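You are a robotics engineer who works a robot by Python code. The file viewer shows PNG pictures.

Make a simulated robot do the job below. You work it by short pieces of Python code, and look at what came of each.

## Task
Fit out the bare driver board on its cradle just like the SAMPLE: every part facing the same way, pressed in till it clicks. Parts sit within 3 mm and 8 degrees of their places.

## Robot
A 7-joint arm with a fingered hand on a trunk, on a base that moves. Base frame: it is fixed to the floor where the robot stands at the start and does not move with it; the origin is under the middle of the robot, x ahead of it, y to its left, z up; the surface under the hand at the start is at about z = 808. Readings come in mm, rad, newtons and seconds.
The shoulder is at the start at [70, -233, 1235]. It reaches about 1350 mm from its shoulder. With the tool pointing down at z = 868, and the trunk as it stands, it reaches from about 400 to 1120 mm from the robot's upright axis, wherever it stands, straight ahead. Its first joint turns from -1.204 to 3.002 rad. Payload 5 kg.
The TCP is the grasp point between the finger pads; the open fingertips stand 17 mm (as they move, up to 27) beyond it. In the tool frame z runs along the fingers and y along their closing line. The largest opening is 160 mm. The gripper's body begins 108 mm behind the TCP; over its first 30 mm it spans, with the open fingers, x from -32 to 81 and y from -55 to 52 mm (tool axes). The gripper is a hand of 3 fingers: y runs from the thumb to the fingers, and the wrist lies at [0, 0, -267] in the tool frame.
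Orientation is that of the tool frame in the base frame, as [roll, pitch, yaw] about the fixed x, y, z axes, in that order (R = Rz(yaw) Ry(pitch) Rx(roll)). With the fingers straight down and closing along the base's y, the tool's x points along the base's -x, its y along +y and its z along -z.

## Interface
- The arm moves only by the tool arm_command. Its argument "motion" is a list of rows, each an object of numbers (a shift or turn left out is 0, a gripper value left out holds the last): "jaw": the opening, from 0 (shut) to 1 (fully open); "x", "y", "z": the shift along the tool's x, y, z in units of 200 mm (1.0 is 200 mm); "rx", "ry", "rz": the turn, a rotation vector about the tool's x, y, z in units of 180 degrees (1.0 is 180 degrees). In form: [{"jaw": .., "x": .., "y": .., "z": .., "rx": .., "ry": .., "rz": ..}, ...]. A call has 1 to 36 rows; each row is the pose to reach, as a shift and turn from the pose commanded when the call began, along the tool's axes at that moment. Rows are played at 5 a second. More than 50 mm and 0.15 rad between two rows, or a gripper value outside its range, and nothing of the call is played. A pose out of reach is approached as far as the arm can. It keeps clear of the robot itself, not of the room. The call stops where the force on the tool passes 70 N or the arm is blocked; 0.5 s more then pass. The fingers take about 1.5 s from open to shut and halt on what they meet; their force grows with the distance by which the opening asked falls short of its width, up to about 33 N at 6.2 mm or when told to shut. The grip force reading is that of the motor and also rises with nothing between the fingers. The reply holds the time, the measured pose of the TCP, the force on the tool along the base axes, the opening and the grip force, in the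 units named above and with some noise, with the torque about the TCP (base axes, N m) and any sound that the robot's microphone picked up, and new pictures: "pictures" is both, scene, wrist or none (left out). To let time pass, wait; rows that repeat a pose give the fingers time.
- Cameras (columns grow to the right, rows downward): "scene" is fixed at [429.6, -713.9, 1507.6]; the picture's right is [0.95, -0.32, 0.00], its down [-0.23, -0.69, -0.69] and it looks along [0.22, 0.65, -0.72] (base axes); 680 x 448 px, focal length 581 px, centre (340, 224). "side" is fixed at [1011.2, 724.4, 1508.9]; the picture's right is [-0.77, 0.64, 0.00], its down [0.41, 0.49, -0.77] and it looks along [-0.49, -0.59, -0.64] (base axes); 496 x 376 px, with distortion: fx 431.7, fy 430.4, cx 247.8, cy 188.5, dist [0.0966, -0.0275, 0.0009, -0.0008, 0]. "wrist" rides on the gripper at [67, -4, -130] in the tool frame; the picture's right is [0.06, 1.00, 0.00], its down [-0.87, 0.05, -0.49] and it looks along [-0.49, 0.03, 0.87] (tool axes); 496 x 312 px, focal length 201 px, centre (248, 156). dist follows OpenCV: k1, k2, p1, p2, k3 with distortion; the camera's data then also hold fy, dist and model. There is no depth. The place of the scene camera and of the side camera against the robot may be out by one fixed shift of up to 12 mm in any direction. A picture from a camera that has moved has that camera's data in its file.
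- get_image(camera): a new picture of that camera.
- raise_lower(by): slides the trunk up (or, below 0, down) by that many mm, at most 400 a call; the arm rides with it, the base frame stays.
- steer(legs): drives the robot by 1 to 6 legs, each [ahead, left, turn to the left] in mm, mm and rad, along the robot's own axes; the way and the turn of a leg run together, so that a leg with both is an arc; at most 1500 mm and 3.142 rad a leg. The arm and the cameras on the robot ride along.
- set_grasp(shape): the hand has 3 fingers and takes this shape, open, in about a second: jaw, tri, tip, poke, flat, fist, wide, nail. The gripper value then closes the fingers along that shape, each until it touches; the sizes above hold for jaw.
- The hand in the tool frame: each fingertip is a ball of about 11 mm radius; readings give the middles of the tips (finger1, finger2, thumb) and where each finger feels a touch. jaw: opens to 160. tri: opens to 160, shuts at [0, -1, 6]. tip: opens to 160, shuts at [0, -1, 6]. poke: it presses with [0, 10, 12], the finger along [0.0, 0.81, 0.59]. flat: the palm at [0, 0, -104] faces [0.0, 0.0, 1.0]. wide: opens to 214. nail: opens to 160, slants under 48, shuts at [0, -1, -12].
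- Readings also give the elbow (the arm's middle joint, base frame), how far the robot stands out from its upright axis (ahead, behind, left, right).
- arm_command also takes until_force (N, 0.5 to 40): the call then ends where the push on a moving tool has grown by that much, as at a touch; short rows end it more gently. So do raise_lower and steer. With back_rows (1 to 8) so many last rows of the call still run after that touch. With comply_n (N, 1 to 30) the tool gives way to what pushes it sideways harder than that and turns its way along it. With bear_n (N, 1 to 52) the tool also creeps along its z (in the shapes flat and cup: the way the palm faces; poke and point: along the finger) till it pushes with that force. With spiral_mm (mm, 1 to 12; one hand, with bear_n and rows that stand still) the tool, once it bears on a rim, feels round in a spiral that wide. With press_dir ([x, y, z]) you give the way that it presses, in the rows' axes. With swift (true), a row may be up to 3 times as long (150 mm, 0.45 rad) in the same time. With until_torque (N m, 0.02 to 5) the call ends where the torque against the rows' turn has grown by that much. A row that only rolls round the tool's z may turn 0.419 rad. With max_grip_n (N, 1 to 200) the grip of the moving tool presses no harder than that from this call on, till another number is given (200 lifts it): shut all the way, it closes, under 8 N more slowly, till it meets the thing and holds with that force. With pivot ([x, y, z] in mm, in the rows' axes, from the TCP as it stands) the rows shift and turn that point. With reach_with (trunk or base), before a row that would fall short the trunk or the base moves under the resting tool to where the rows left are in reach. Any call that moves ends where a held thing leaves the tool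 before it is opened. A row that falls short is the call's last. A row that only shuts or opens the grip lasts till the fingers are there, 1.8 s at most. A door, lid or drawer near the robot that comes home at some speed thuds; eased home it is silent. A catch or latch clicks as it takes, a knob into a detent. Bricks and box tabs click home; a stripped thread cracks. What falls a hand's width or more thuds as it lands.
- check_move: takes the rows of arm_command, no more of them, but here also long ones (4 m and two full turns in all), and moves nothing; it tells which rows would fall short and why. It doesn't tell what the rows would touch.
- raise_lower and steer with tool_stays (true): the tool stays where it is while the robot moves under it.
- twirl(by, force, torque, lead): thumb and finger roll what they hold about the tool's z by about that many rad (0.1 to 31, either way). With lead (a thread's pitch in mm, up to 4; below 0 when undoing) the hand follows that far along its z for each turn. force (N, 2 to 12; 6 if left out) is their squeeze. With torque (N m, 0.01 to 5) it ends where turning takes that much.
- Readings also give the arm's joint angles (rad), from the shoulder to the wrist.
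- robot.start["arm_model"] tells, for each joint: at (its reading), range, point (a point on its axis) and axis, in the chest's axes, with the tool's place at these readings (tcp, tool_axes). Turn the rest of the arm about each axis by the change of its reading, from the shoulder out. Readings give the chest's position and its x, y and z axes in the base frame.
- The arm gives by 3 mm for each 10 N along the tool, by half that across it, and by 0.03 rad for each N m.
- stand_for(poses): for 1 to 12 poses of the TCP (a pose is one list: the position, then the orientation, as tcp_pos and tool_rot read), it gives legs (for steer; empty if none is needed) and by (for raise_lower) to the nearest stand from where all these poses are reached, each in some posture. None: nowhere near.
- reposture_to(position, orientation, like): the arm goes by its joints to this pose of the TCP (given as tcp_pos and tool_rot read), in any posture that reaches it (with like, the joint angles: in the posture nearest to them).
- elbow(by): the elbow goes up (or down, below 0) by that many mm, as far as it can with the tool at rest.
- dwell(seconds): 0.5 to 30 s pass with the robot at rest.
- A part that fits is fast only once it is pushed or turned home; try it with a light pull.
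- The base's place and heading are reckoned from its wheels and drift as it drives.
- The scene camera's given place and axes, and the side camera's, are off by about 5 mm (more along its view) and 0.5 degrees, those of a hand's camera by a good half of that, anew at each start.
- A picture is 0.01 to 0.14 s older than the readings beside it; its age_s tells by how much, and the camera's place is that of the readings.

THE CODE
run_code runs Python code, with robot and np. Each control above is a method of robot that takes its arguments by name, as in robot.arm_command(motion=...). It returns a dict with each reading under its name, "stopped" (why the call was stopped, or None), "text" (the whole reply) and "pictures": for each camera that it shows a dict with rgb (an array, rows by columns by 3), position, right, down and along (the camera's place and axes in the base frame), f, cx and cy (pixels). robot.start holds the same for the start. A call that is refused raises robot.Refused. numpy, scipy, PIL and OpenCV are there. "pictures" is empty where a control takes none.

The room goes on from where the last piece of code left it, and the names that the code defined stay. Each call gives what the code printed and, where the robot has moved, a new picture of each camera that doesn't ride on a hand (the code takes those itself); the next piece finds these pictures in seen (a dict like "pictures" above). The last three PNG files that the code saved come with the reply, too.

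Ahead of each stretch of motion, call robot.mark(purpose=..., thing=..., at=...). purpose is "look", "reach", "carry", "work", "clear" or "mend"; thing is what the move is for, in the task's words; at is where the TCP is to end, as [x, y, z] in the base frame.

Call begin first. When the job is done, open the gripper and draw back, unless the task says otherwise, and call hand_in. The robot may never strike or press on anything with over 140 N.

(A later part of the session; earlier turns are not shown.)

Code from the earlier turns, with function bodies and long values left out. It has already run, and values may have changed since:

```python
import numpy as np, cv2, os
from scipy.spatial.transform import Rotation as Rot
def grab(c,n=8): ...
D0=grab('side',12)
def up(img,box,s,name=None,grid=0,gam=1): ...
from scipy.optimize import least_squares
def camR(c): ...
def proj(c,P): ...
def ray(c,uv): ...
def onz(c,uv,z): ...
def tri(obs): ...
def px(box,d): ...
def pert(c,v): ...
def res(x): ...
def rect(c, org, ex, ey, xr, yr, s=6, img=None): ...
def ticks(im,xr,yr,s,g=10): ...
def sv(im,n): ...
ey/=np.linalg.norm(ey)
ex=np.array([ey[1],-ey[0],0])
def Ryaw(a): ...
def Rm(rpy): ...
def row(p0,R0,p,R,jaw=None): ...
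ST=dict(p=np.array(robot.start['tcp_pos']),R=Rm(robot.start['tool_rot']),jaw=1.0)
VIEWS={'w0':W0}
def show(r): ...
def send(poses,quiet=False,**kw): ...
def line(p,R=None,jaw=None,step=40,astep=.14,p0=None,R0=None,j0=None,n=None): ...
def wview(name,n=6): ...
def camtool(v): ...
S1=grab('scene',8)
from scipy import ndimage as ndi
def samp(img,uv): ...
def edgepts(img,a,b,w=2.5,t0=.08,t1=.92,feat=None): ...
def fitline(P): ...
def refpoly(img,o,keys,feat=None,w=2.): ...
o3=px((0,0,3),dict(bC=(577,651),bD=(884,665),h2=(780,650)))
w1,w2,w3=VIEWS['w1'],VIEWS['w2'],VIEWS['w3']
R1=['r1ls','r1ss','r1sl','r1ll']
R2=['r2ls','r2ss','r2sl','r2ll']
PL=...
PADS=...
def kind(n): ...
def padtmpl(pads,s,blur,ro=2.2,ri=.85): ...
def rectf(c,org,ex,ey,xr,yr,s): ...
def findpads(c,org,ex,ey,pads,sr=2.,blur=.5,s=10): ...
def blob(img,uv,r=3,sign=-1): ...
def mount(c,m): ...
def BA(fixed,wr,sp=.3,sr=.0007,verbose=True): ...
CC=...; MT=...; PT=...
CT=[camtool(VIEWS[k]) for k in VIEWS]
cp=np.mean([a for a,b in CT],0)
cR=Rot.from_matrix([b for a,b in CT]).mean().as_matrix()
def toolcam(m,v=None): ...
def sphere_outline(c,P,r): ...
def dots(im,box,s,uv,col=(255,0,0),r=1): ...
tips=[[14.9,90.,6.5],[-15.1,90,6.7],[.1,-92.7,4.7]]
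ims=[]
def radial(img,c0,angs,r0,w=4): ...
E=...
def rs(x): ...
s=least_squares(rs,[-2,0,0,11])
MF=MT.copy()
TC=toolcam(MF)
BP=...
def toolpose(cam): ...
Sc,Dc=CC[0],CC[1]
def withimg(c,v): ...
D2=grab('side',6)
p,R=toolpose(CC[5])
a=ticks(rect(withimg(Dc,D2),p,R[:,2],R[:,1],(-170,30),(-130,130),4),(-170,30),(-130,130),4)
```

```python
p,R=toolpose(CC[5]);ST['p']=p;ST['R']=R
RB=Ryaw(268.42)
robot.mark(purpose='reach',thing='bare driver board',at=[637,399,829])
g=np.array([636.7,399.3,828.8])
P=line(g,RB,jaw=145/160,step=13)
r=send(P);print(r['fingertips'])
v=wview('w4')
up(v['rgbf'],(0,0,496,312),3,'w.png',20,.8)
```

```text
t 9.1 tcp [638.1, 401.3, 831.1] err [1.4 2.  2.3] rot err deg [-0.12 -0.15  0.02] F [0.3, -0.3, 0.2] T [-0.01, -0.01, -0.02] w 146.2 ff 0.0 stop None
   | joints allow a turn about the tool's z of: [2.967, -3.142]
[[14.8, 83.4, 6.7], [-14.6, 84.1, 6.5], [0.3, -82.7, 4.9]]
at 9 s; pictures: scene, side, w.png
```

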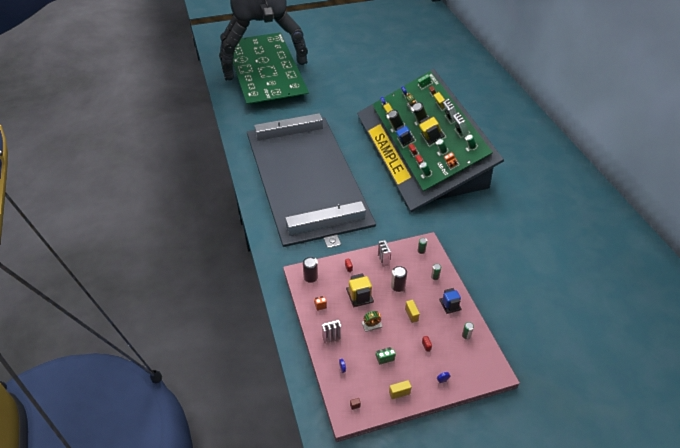

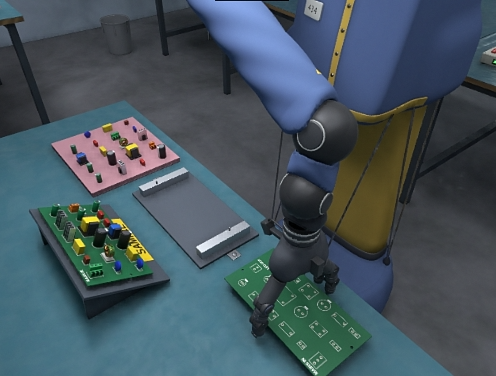

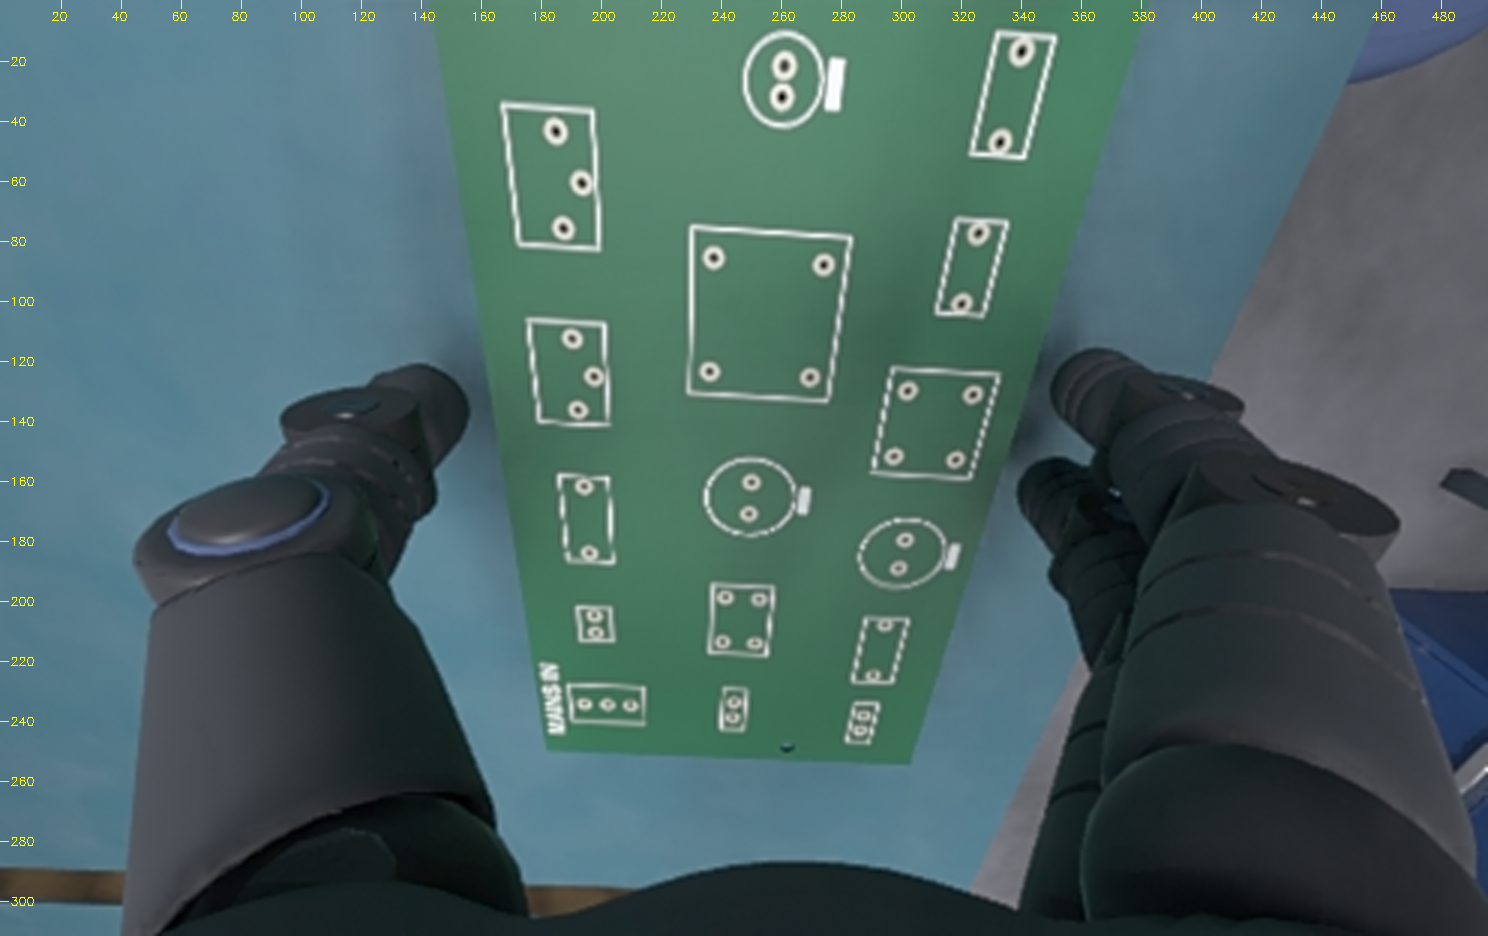

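```python
w4=VIEWS['w4']
def ringfit(c,org,ex,ey,sr=1.2,s=12):
    # centre of one pad: dark hole inside a bright ring
    g=np.arange(-int(2.0*s),int(2.0*s)+1)/s;X,Y=np.meshgrid(g,g,indexing='ij');d=np.hypot(X,Y)
    T=ndi.gaussian_filter(((d>.85)&(d<2.2)).astype(np.float32),.45*s,mode='constant');M=(d<2.0).astype(np.float32)
    h=g[-1];im,vs,us=rectf(c,org,ex,ey,(-h-sr,h+sr),(-h-sr,h+sr),s)
    r=np.nan_to_num(cv2.matchTemplate(im[...,0].copy(),T,cv2.TM_CCOEFF_NORMED,mask=M),nan=-1,posinf=-1,neginf=-1)
    i,j=np.unravel_index(r.argmax(),r.shape);return np.array([vs[i+len(g)//2],us[j+len(g)//2]]),r.max()
def padlist():
    return [(n,i,np.array(PL[n])+q) for n in PL for i,q in enumerate(PADS[kind(n)])]
def detect(c,bp,bR,sr=1.2,thr=.75,mind=.0):
    out={}
    for n,i,q in padlist():
        org=bp+bR[:,0]*q[0]+bR[:,1]*q[1]
        if (org-c['position'])@camR(c)[:,2]<30:continue
        uv=proj(c,org)[0]
        if not(6<uv[0]<490 and 6<uv[1]<306):continue
        d,sc=ringfit(c,org,bR[:,0],bR[:,1],sr)
        if sc>thr and np.abs(d).max()<sr-.1:out[(n,i)]=proj(c,org+bR[:,0]*d[0]+bR[:,1]*d[1])[0]
    return out
def fitpose(c,obs,bp,bR):
    Q=np.array([np.r_[np.array(PL[n])+PADS[kind(n)][i],0] for n,i in obs]);U=np.array(list(obs.values()))
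    f=lambda x:(proj(c,bp+x[:3]+Q@(Rot.from_rotvec(x[3:]).as_matrix()@bR).T)-U).ravel()
    s=least_squares(f,np.zeros(6),x_scale=[1,1,1,.01,.01,.01],loss='soft_l1',f_scale=.2)
    return bp+s.x[:3],Rot.from_rotvec(s.x[3:]).as_matrix()@bR,np.sqrt(np.mean(s.fun**2))
def Rz(a):return Rot.from_euler('z',a,degrees=True).as_matrix()
OB={}
for k,v in(('w3',w3),('w4',w4)):
    c=mount(v,MT);bp=np.array([637.6,399.3,825.5]);bR=Rz(-1.58)
    for sr in(2.4,1.2):
        ob=detect(c,bp,bR,sr);bp,bR,e=fitpose(c,ob,bp,bR)
    OB[k]=(c,ob,bp,bR);print(k,len(ob),e,bp,Rot.from_matrix(bR).as_euler('xyz',degrees=True))
    p,R=toolpose(c);print('  tool',p,'board in tool',R.T@(bp-p),Rot.from_matrix(R.T@bR).as_euler('xyz',degrees=True))
for n in PL:
    o=[]
    for k in OB:
        c,ob,bp,bR=OB[k];ds=[]
        for (m,i),uv in ob.items():
            if m==n:
                d=ray(c,uv)[0];t=((bp-c['position'])@bR[:,2])/(d@bR[:,2]);ds.append(((c['position']+t*d-bp)@bR)[:2]-PADS[kind(n)][i])
        o.append((len(ds),np.mean(ds,0).round(2).tolist() if ds else None))
    print(n,PL[n],o)
```

```text
w3 29 0.1287256735420469 [636.91 399.99 825.27] [-0.21 -0.1  -1.44]
  tool [635.95 400.33 876.7 ] board in tool [ 0.21 -0.81 51.44] [179.9   -0.08 -90.2 ]
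w4 33 0.14075572139771284 [637.99 400.65 825.7 ] [-0.3  -0.05 -1.59]
  tool [637.27 400.87 830.41] board in tool [ 0.19 -0.71  4.72] [179.81  -0.09 -90.21]
gcapA (-44, -102.5) [(0, None), (0, None)]
redA (-44, -74) [(2, [-43.97, -74.16]), (2, [-43.99, -74.21])]
redB (-44, -42.3) [(2, [-44.01, -42.2]), (2, [-43.99, -42.23])]
blueT (-44, -4) [(4, [-44.08, -4.19]), (4, [-44.0, -4.17])]
bcapA (-44, 36) [(2, [-44.03, 35.97]), (2, [-44.05, 35.93])]
yboxA (-44, 74) [(0, None), (1, [-44.01, 74.02])]
discA (-44, 108) [(0, None), (1, [-44.1, 108.22])]
orange (0, -110) [(0, None), (0, None)]
gcapB (0, -74.3) [(2, [-0.03, -74.2]), (2, [-0.04, -74.22])]
yelT (0, -28.4) [(4, [0.01, -28.19]), (4, [-0.0, -28.24])]
bcapB (0, 20) [(2, [0.01, 19.93]), (2, [-0.0, 19.87])]
toroid (0, 64) [(2, [0.05, 64.11]), (4, [0.04, 63.99])]
discB (0, 104) [(0, None), (0, None)]
gcapC (44, -98.5) [(0, None), (0, None)]
hsA (44, -54.3) [(3, [43.99, -54.28]), (3, [43.96, -54.25])]
hsB (44, -12.2) [(3, [44.01, -12.24]), (3, [44.08, -12.21])]
yboxB (44, 30) [(2, [44.16, 29.79]), (2, [44.12, 29.87])]
fuse (44, 68) [(1, [44.24, 68.06]), (1, [44.25, 68.09])]
gterm (42, 104.3) [(0, None), (0, None)]
at 9 s; pictures: none, as the robot has not moved
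```

```python
PL.update(redA=(-44,-74.2),redB=(-44,-42.2),blueT=(-44,-4.2),bcapA=(-44,35.9),yboxA=(-44,74.0),discA=(-44,108.1),gcapB=(0,-74.2),yelT=(0,-28.2),bcapB=(0,19.9),hsA=(44,-54.25),hsB=(44,-12.2),yboxB=(44,29.85))
p=ST['p']+[0,0,-2]
r=send([(p,RB,138/160),(p,RB,131/160),(p,RB,118/160),(p,RB,118/160)],max_grip_n=20);print(r['fingertips'])
robot.mark(purpose='carry',thing='bare driver board',at=[630,50,834])
r=send(line(p+[0,0,32],step=11));print(r['fingertips'])
v=wview('w5')
def boardpose(c,bp,bR,srs=(2.4,1.2)):
    for sr in srs:
        ob=detect(c,bp,bR,sr);bp,bR,e=fitpose(c,ob,bp,bR)
    return bp,bR,e,len(ob)
def eul(R):return Rot.from_matrix(R).as_euler('xyz',degrees=True)
c=withimg(TC,v);bpT,bRT,e,n=boardpose(c,np.array([.2,-.7,2.7]),Rot.from_euler('xyz',[179.8,-.09,-90.2],degrees=True).as_matrix())
print(bpT,eul(bRT),e,n)
up(v['rgbf'],(0,0,496,312),3,'w.png',20,.8)
```

```text
t 10.8 tcp [638.5, 401.5, 829.1] err [1.8 2.2 2.3] rot err deg [-0.12 -0.15  0.02] F [-0.1, -0.4, 0.3] T [0.03, -0.05, 0.0] w 126.3 ff 19.8 stop None
   | mean force: [-0.37, -0.13, 0.14]
   | touch: [[14.2, 64.1, 4.9], [-15.1, 65.0, 3.6], [0.1, -64.7, 4.7]]
   | joints allow a turn about the tool's z of: [2.967, -3.142]
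[[15.3, 72.9, 6.8], [-14.9, 73.3, 7.1], [0.2, -74.1, 5.9]]
t 11.8 tcp [638.3, 400.3, 862.4] err [1.6 1.  3.6] rot err deg [-0.12 -0.15  0.08] F [-0.3, -0.3, -2.2] T [0.0, 0.01, -0.02] w 125.7 ff 19.7 stop None
   | touch: [[14.8, 65.4, 3.8], [-15.7, 65.2, 4.0], [0.0, -64.7, 3.9]]
   | joints allow a turn about the tool's z of: [2.967, -3.316]
[[15.3, 72.9, 6.8], [-14.9, 73.3, 7.1], [0.2, -74.1, 5.9]]
[-0.27 -0.62  2.2 ] [179.91  -0.73 -90.16] 0.07660539175229063 34
at 12 s; pictures: scene, side, w.png
```

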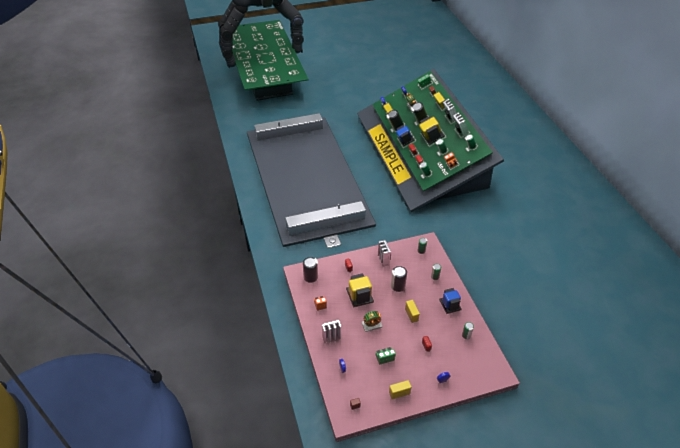

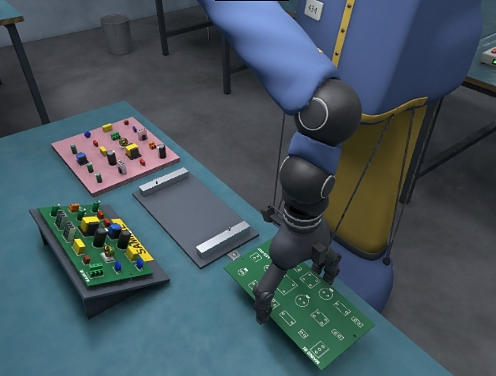

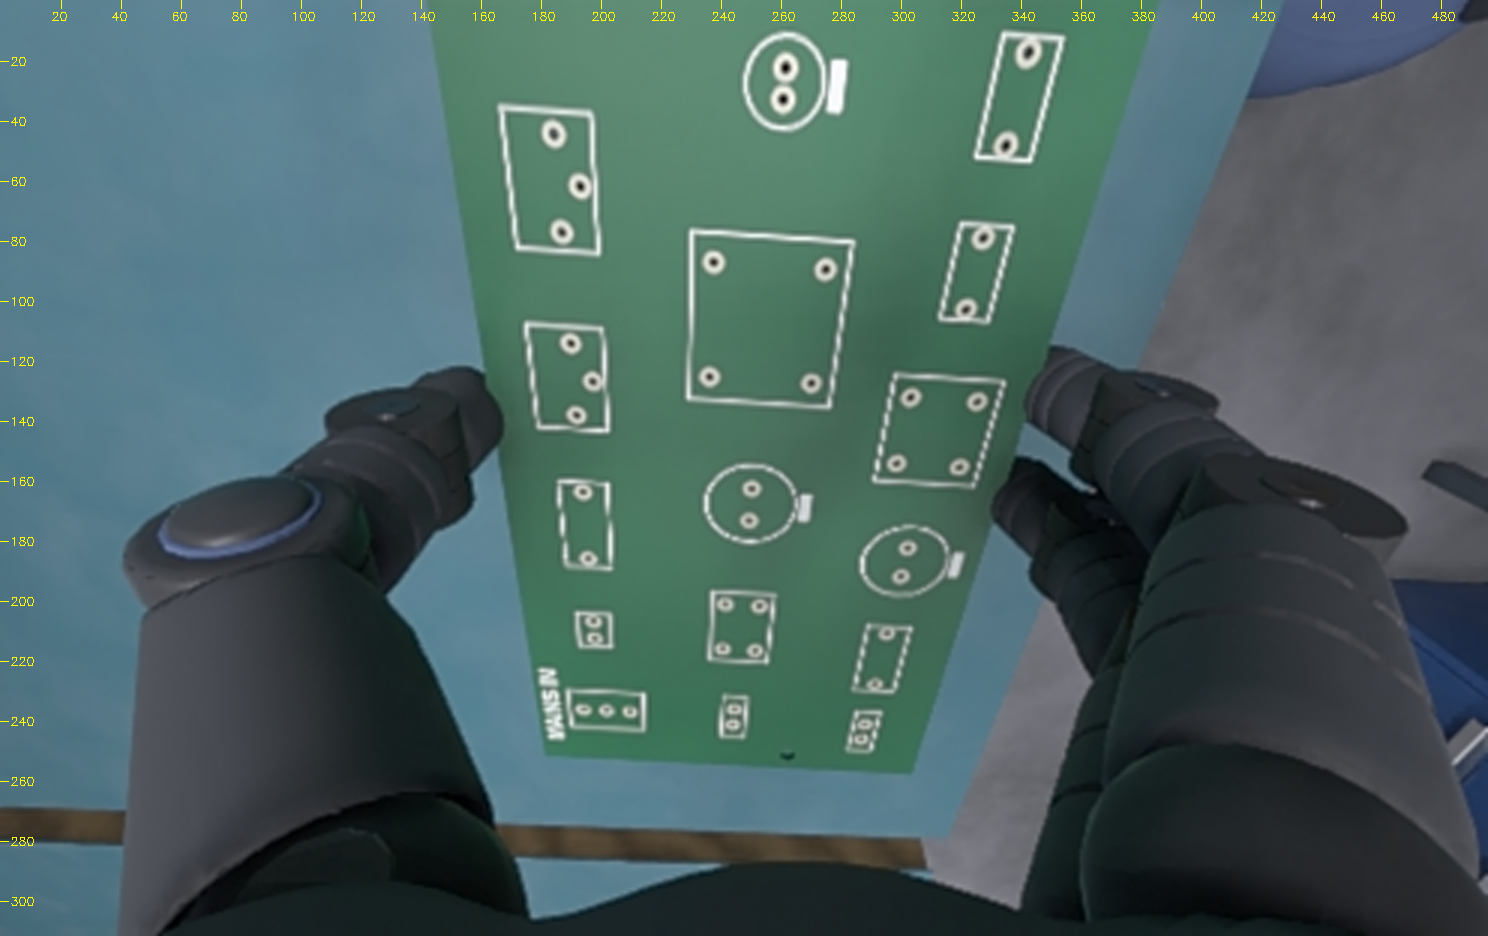

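```python
def yawfit(pts):
    return pts
cc=np.mean([PT[k] for k in R1+R2],0)
d=np.mean([PT[k] for k in R2],0)-np.mean([PT[k] for k in R1],0);cyaw=-np.degrees(np.arctan2(d[0],d[1]));print(cc,cyaw)
for k in R1+R2+['p1','p2']:print(k,Rz(cyaw).T@(PT[k]-cc))
c,ob,bp,bR=OB['w4'];p4,R4=toolpose(c);bR4T=R4.T@bR
Eo=RB.T@(Rz(-1.55)@bR4T.T);print(np.degrees(Rot.from_matrix(Eo).as_rotvec()))
Ract=Rz(cyaw)@bRT.T;Rc=Ract@Eo.T
tgt=np.array([cc[0],cc[1],cc[2]+2+13])-Ract@bpT;print(tgt,eul(Rc))
P=line([tgt[0],tgt[1]+35,ST['p'][2]],Rc,step=36);P+=line(tgt,Rc,p0=P[-1][0],R0=Rc,n=3)
r=send(P)
w6=wview('w6');S3=grab('scene',8);D3=grab('side',8)
bpT,bRT,e,n=boardpose(withimg(TC,w6),bpT,bRT);print(bpT,eul(bRT),e,n)
p,R=toolpose(mount(w6,MT));print(p,p+R@bpT,eul(R@bRT))
up(w6['rgbf'],(0,0,496,312),3,'w.png',20,.8)
up(S3['rgbf'],(235,90,385,255),7,'s.png',10,.8)
up(D3['rgbf'],(125,150,270,275),9,'d.png',10,.8)
```

```text
[628.69  50.43 828.99] -1.4310428790830076
r1ls [  64.79 -139.8     0.24]
r1ss [ -64.83 -139.71    0.32]
r1sl [ -64.8  -117.68    0.9 ]
r1ll [  64.85 -117.49    0.25]
r2ls [ 65.07 117.76  -0.92]
r2ss [-64.73 117.64  -0.74]
r2sl [-64.75 139.66   0.06]
r2ll [ 64.4  139.62  -0.12]
p1 [  23.72 -122.81    1.02]
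p2 [-19.97 122.64   0.9 ]
[ 0.09 -0.19  0.18]
[628.03  50.18 846.18] [-179.36   -0.1   -91.41]
t 15.2 tcp [630.9, 50.9, 850.3] err [2.87 0.72 4.12] rot err deg [ 0.16  0.08 -0.09] F [-0.3, -0.1, -0.5] T [0.01, -0.01, 0.04] w 125.3 ff 19.3 stop None
   | touch: [[14.8, 65.4, 3.6], [-15.3, 65.5, 3.6], [-0.3, -64.8, 3.8]]
   | joints allow a turn about the tool's z of: [2.793, -3.316]
[-0.24 -0.69  2.12] [179.86  -0.83 -90.16] 0.0747025849506619 34
[630.01  51.06 848.8 ] [630.72  51.29 846.68] [-0.06  0.26 -1.43]
at 15 s; pictures: scene, side, w.png, s.png, d.png
```

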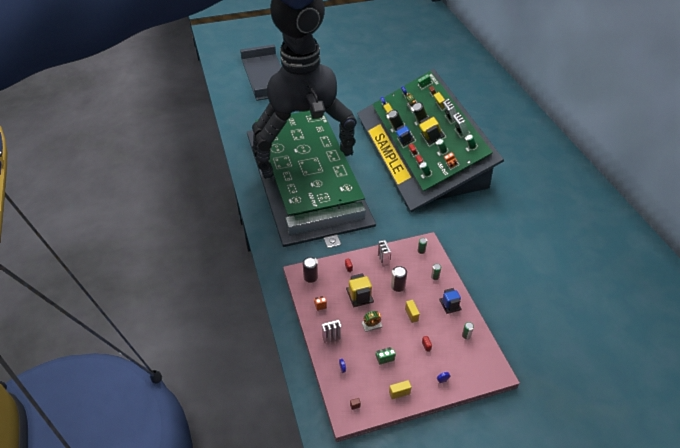

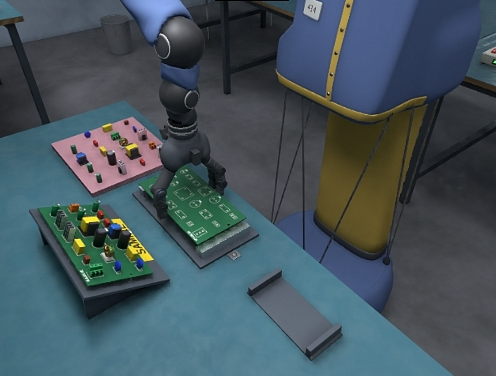

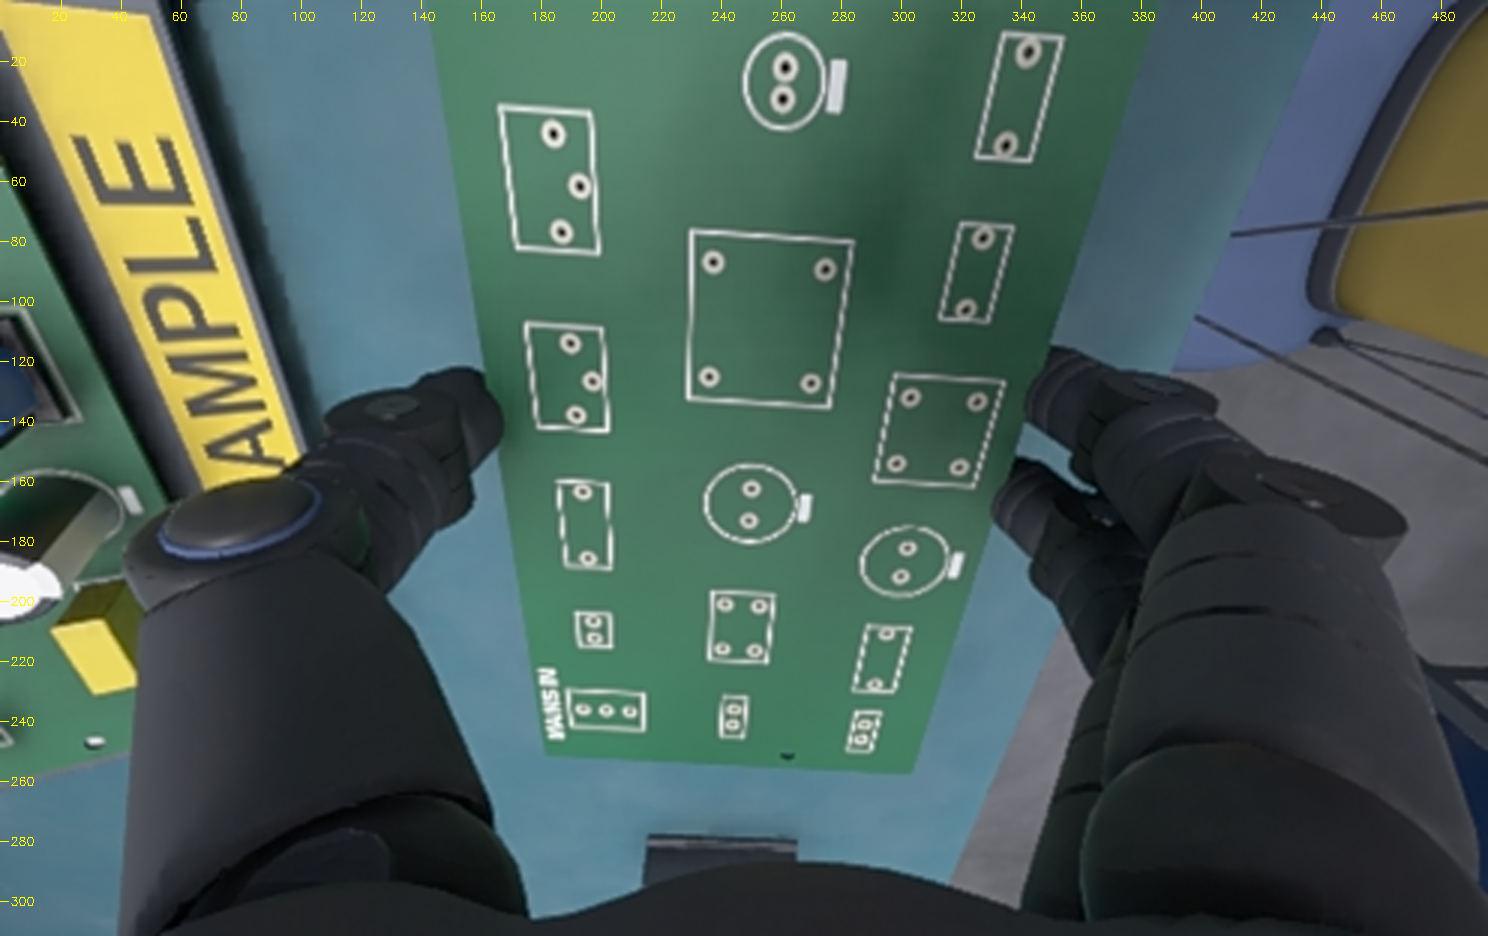

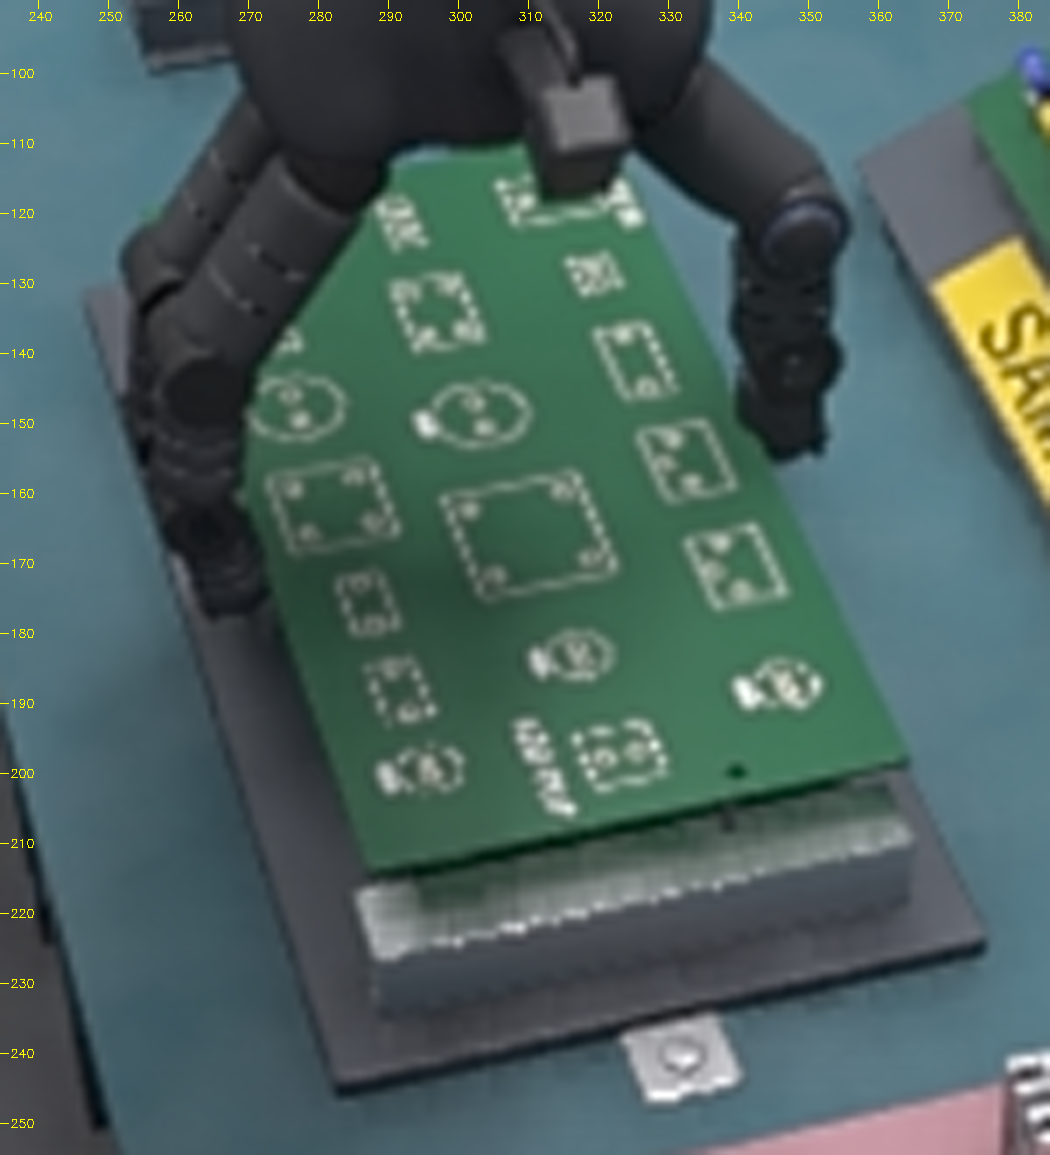

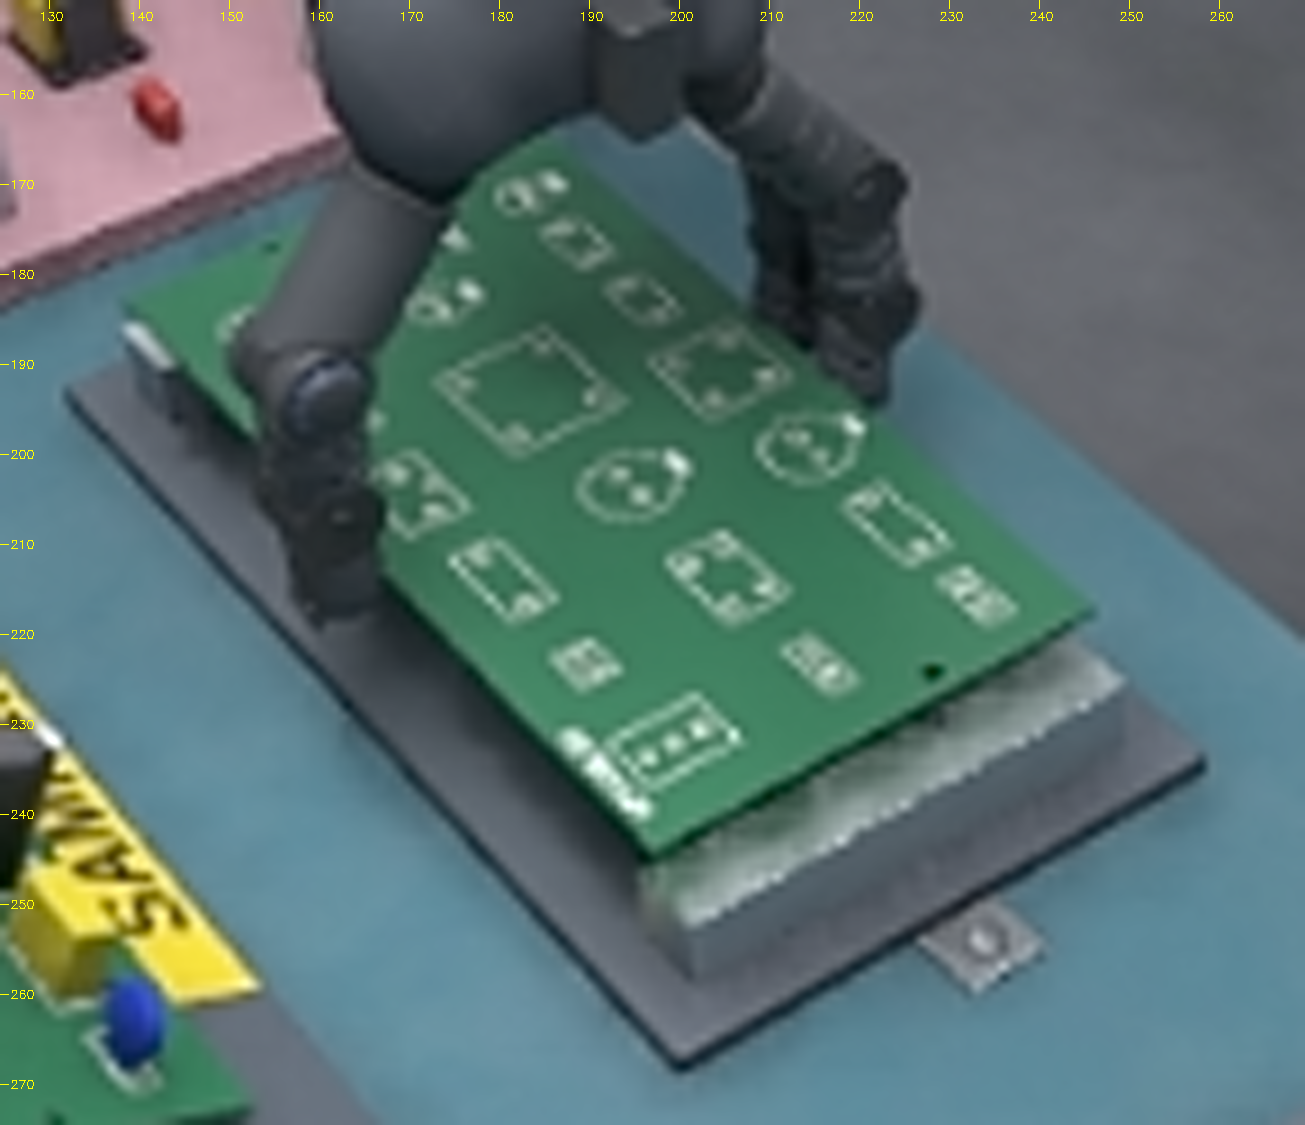

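```python
OUT=dict(gcap=('c',7.5),bcap=('c',12.25),red=('r',5.5,10.25),blueT=('r',13,14.75),ybox=('r',6.5,14.5),disc=('r',4.25,10.5),orange=('r',8.75,9.5),yelT=('r',17,19),toroid=('r',9,14),hs=('r',8.75,13),fuse=('r',5.25,7.25),gterm=('r',12.75,9.5))
OC=dict(hs=(1.25,0))
HOLES=[(24,-123,1.9),(-20,123,2.3)]
TS=10
def drawboard(lw=.8):
    xs=np.arange(-650,651)/TS;ys=np.arange(-1300,1301)/TS;X,Y=np.meshgrid(xs,ys,indexing='ij');T=np.zeros(X.shape,np.float32);H=T.copy()
    for n,c in PL.items():
        k=kind(n);o=OUT[k];oc=OC.get(k,(0,0));x=X-c[0]-oc[0];y=Y-c[1]-oc[1]
        if o[0]=='c':
            T[np.abs(np.hypot(x,y)-o[1])<lw/2]=1;T[(np.abs(x+o[1]+2.2)<1.4)&(np.abs(y)<4)]=1
        else:T[np.abs(np.maximum(np.abs(x)-o[1],np.abs(y)-o[2]))<lw/2]=1
        for q in PADS[k]:
            d=np.hypot(X-c[0]-q[0],Y-c[1]-q[1]);T[d<2.2]=.8;T[d<.85]=-.2
    for x,y,r in HOLES:T[np.hypot(X-x,Y-y)<r]=-.25
    return T
TEX=drawboard()
im=rect(withimg(TC,w6),bpT,bRT[:,0],bRT[:,1],(-70,70),(-95,135),7)
xs=(np.arange(im.shape[0])+.5)/7-70;ys=(np.arange(im.shape[1])+.5)/7-95
t=ndi.map_coordinates(TEX,np.meshgrid((xs+65)*TS,(ys+130)*TS,indexing='ij'),order=1)
im2=im.copy();im2[cv2.Canny(np.uint8(np.clip(t*200+50,0,255)),50,100)>0]=(255,0,0)
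sv(ticks(im2,(-70,70),(-95,135),7),'w.png')
c=mount(w2,MT);
bp2=np.array([637.6,399.3,825.5]);im=rect(CC[4],bp2,Rz(-1.58)[:,0],Rz(-1.58)[:,1],(-70,70),(-135,0),7)
xs=(np.arange(im.shape[0])+.5)/7-70;ys=(np.arange(im.shape[1])+.5)/7-135
t=ndi.map_coordinates(TEX,np.meshgrid((xs+65)*TS,(ys+130)*TS,indexing='ij'),order=1)
im[cv2.Canny(np.uint8(np.clip(t*200+50,0,255)),50,100)>0]=(255,0,0);sv(ticks(im,(-70,70),(-135,0),7),'s.png')
```

```text
at 15 s; pictures: w.png, s.png
```

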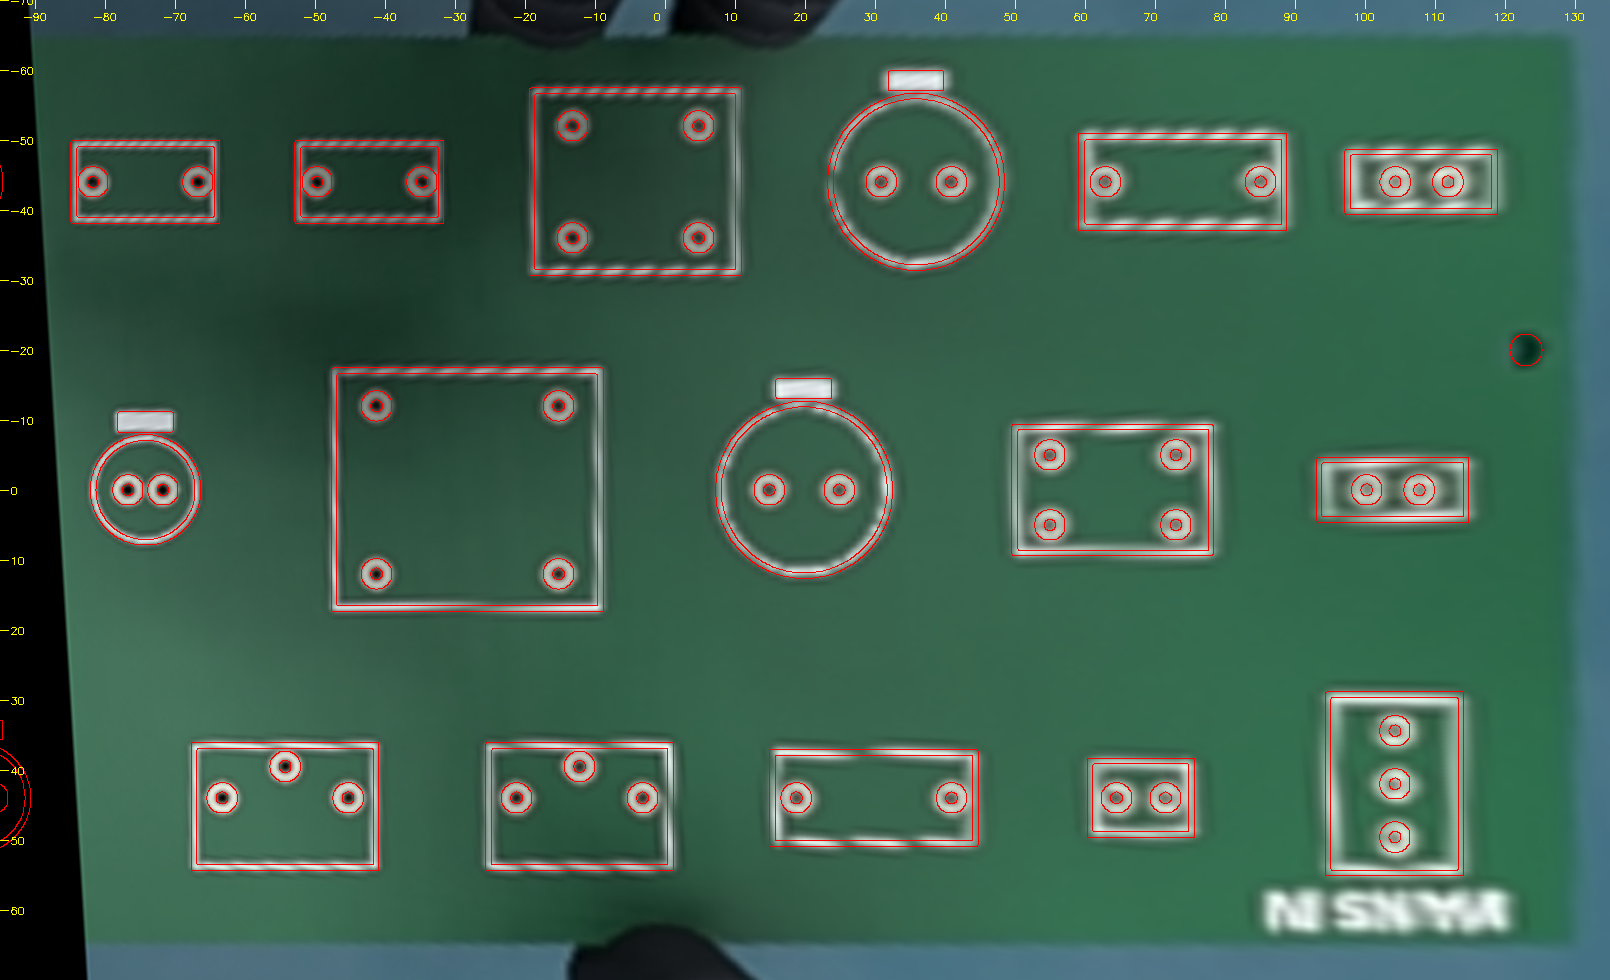

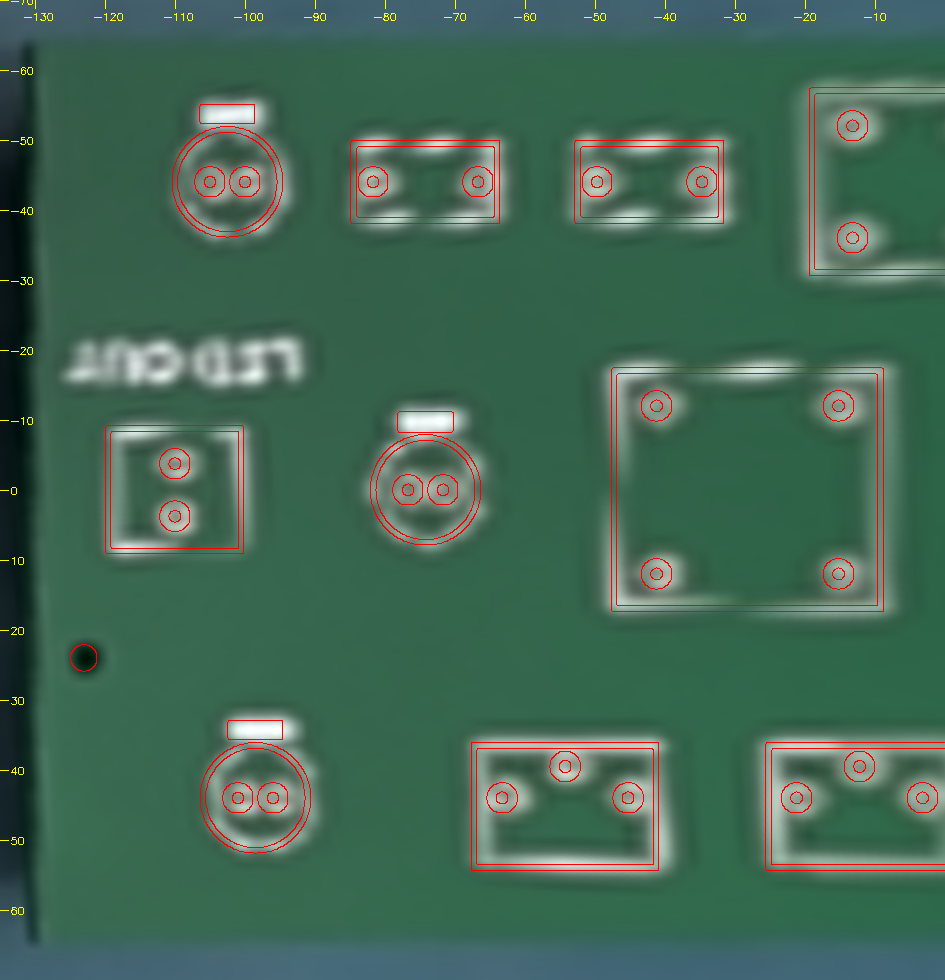

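```python
def fpmatch(c,bp,bR,n,sr=3.,s=10,occ=None):
    k=kind(n);o=OUT[k];cx,cy=PL[n]
    hx=o[1]+(4.5 if o[0]=='c' else 3);hy=(o[1] if o[0]=='c' else o[2])+2
    org=bp+bR[:,0]*cx+bR[:,1]*cy
    if (org-c['position'])@camR(c)[:,2]<30:return None
    cor=proj(c,np.array([org+bR[:,0]*a*hx+bR[:,1]*b*hy for a in(-1,1) for b in(-1,1)]))
    H,W=c['rgb'].shape[:2]
    if cor[:,0].min()<1 or cor[:,1].min()<1 or cor[:,0].max()>W-2 or cor[:,1].max()>H-2:return None
    u=proj(c,np.array([org,org+bR[:,0],org+bR[:,1]]));bx=.55/np.linalg.norm(u[1]-u[0]);by=.55/np.linalg.norm(u[2]-u[0])
    i0=int(round((cx+65)*TS));j0=int(round((cy+130)*TS));a=int(hx*s);b=int(hy*s)
    Tp=np.pad(TEX,100)[i0+100-a-30:i0+100+a+31,j0+100-b-30:j0+100+b+31]
    T=ndi.gaussian_filter(Tp,(bx*s,by*s))[30:-30,30:-30].copy()
    org=bp+bR[:,0]*(i0/TS-65)+bR[:,1]*(j0/TS-130)
    im,vs,us=rectf(c,org,bR[:,0],bR[:,1],(-(a/s)-sr,a/s+sr),(-(b/s)-sr,b/s+sr),s)
    r=cv2.matchTemplate(im[...,0].copy(),T,cv2.TM_CCOEFF_NORMED);i,j=np.unravel_index(r.argmax(),r.shape)
    d=np.array([vs[i+a],us[j+b]])
    if np.abs(d).max()>sr-.15:return None
    return proj(c,bp+bR[:,0]*(cx+d[0])+bR[:,1]*(cy+d[1]))[0],r.max(),d
def boardfit(cs,bp,bR,srs=(4,1.5),thr=.6,skip=(),fix=None,verbose=False):
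    for sr in srs:
        ob=[]
        for c in cs:
            for n in PL:
                if n in skip:continue
                m=fpmatch(c,bp,bR,n,sr)
                if m and m[1]>thr:ob.append((c,np.r_[PL[n],0],m[0],n,m[1]))
        def f(x):
            R=Rot.from_rotvec(x[3:]).as_matrix()@bR
            r=np.concatenate([proj(c,bp+x[:3]+R@q)[0]-u for c,q,u,_,_ in ob])
            return r if fix is None else np.r_[r,x*fix]
        s=least_squares(f,np.zeros(6),x_scale=[1,1,1,.01,.01,.01],loss='soft_l1',f_scale=.15)
        bp=bp+s.x[:3];bR=Rot.from_rotvec(s.x[3:]).as_matrix()@bR
    if verbose:print([(n,round(float(sc),2),s.fun[2*i:2*i+2].round(2).tolist()) for i,(_,_,_,n,sc) in enumerate(ob)])
    return bp,bR,np.sqrt(np.mean(s.fun**2)),len(ob)
bp,bR,e,n=boardfit([withimg(Sc,S3),withimg(Dc,D3)],np.array([630.7,51.3,846.7]),Rz(-1.43),verbose=True)
print(bp,eul(bR),e,n)
for h,k in zip(HOLES,('p1','p2')):print(k,bp+bR@[h[0],h[1],0],PT[k],cc+Rz(cyaw)@[h[0],h[1],0])
bp_,bR_,e,n=boardfit([withimg(Sc,S1),withimg(Dc,D0)],np.array([637.6,399.3,825.5]),Rz(-1.58));print(bp_,eul(bR_),e,n)
```

```text
[('gcapA', 0.92, [0.0, 0.18]), ('redA', 0.86, [-0.09, -0.06]), ('redB', 0.87, [-0.07, 0.14]), ('blueT', 0.87, [-0.11, 0.03]), ('orange', 0.77, [0.02, 0.04]), ('gcapB', 0.95, [0.06, -0.01]), ('yelT', 0.87, [-0.07, -0.02]), ('bcapB', 0.94, [-0.02, -0.06]), ('toroid', 0.91, [-0.03, 0.05]), ('discB', 0.79, [-0.14, -0.1]), ('gcapC', 0.91, [0.23, 0.09]), ('hsA', 0.92, [0.13, 0.02]), ('hsB', 0.9, [0.13, 0.02]), ('yboxB', 0.89, [0.07, -0.12]), ('fuse', 0.79, [0.06, -0.14]), ('gcapA', 0.93, [-0.1, -0.18]), ('redA', 0.9, [0.14, -0.06]), ('redB', 0.91, [0.04, -0.05]), ('blueT', 0.87, [0.11, -0.08]), ('bcapA', 0.93, [0.01, -0.03]), ('yboxA', 0.88, [-0.03, -0.01]), ('discA', 0.85, [0.04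, 0.1]), ('gcapB', 0.91, [-0.01, -0.06]), ('yelT', 0.87, [0.14, 0.03]), ('bcapB', 0.95, [-0.01, 0.0]), ('toroid', 0.92, [0.02, 0.03]), ('discB', 0.82, [0.03, 0.1]), ('hsB', 0.68, [-0.13, -0.07]), ('yboxB', 0.9, [-0.08, 0.11]), ('fuse', 0.89, [-0.07, -0.0]), ('gterm', 0.81, [0.09, 0.23])]
[630.39  50.09 847.89] [-0.11  0.57 -1.44] 0.0909406448858055 31
p1 [651.3  -73.47 847.88] [649.33 -72.93 830.  ] [649.61 -73.13 828.99]
p2 [613.48 173.55 847.85] [611.79 173.53 829.89] [611.76 173.89 828.99]
[637.48 399.53 825.5 ] [-0.04  0.18 -1.51] 0.12436544705726071 31
at 15 s; pictures: none, as the robot has not moved
```

```python
Rc2=Rot.from_euler('y',-.35,degrees=True).as_matrix()@ST['R']
p=ST['p']+[-1.8,.1,0]
P=[(p+[0,0,-3],Rc2,None),(p+[0,0,-6],Rc2,None)]+[(p+[0,0,-z],Rc2,None) for z in np.arange(7.5,20,1.5)]
r=send(P,until_force=5)
w7=wview('w7');S3=grab('scene',6);D3=grab('side',6)
bpT,bRT,e,n=boardpose(withimg(TC,w7),bpT,bRT);print(bpT,eul(bRT),e,n)
p,R=toolpose(mount(w7,MT));print(p,p+R@bpT,eul(R@bRT))
bp,bR,e,n=boardfit([withimg(Sc,S3),withimg(Dc,D3)],p+R@bpT,R@bRT);print(bp,eul(bR),e,n)
up(S3['rgbf'],(265,170,385,255),9,'s.png',10,.8)
up(D3['rgbf'],(170,190,270,275),10,'d.png',10,.8)
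up(w7['rgbf'],(170,200,320,280),8,'w.png',10,.8)
```

```text
t 17.9 tcp [630.5, 51.1, 831.1] err [4.27 0.82 4.42] rot err deg [ 0.14 -0.48 -0.15] F [0.5, 0.0, 1.7] T [-0.02, -0.19, -0.02] w 112.7 ff 4.3 stop None
   | touch: [[15.3, 65.7, -16.4], [-15.6, 66.2, -16.9], [-0.3, -63.3, 1.4]]
   | joints allow a turn about the tool's z of: [2.793, -3.316]
[ 0.16  0.2  -9.5 ] [179.95  -8.33 -90.42] 0.06892589087702602 16
[628.77  51.86 829.41] [628.34  51.71 838.9 ] [-0.09  6.97 -1.23]
[627.99  50.61 840.16] [-0.2   7.19 -1.17] 0.09675736225161041 30
at 18 s; pictures: scene, side, s.png, d.png, w.png
```

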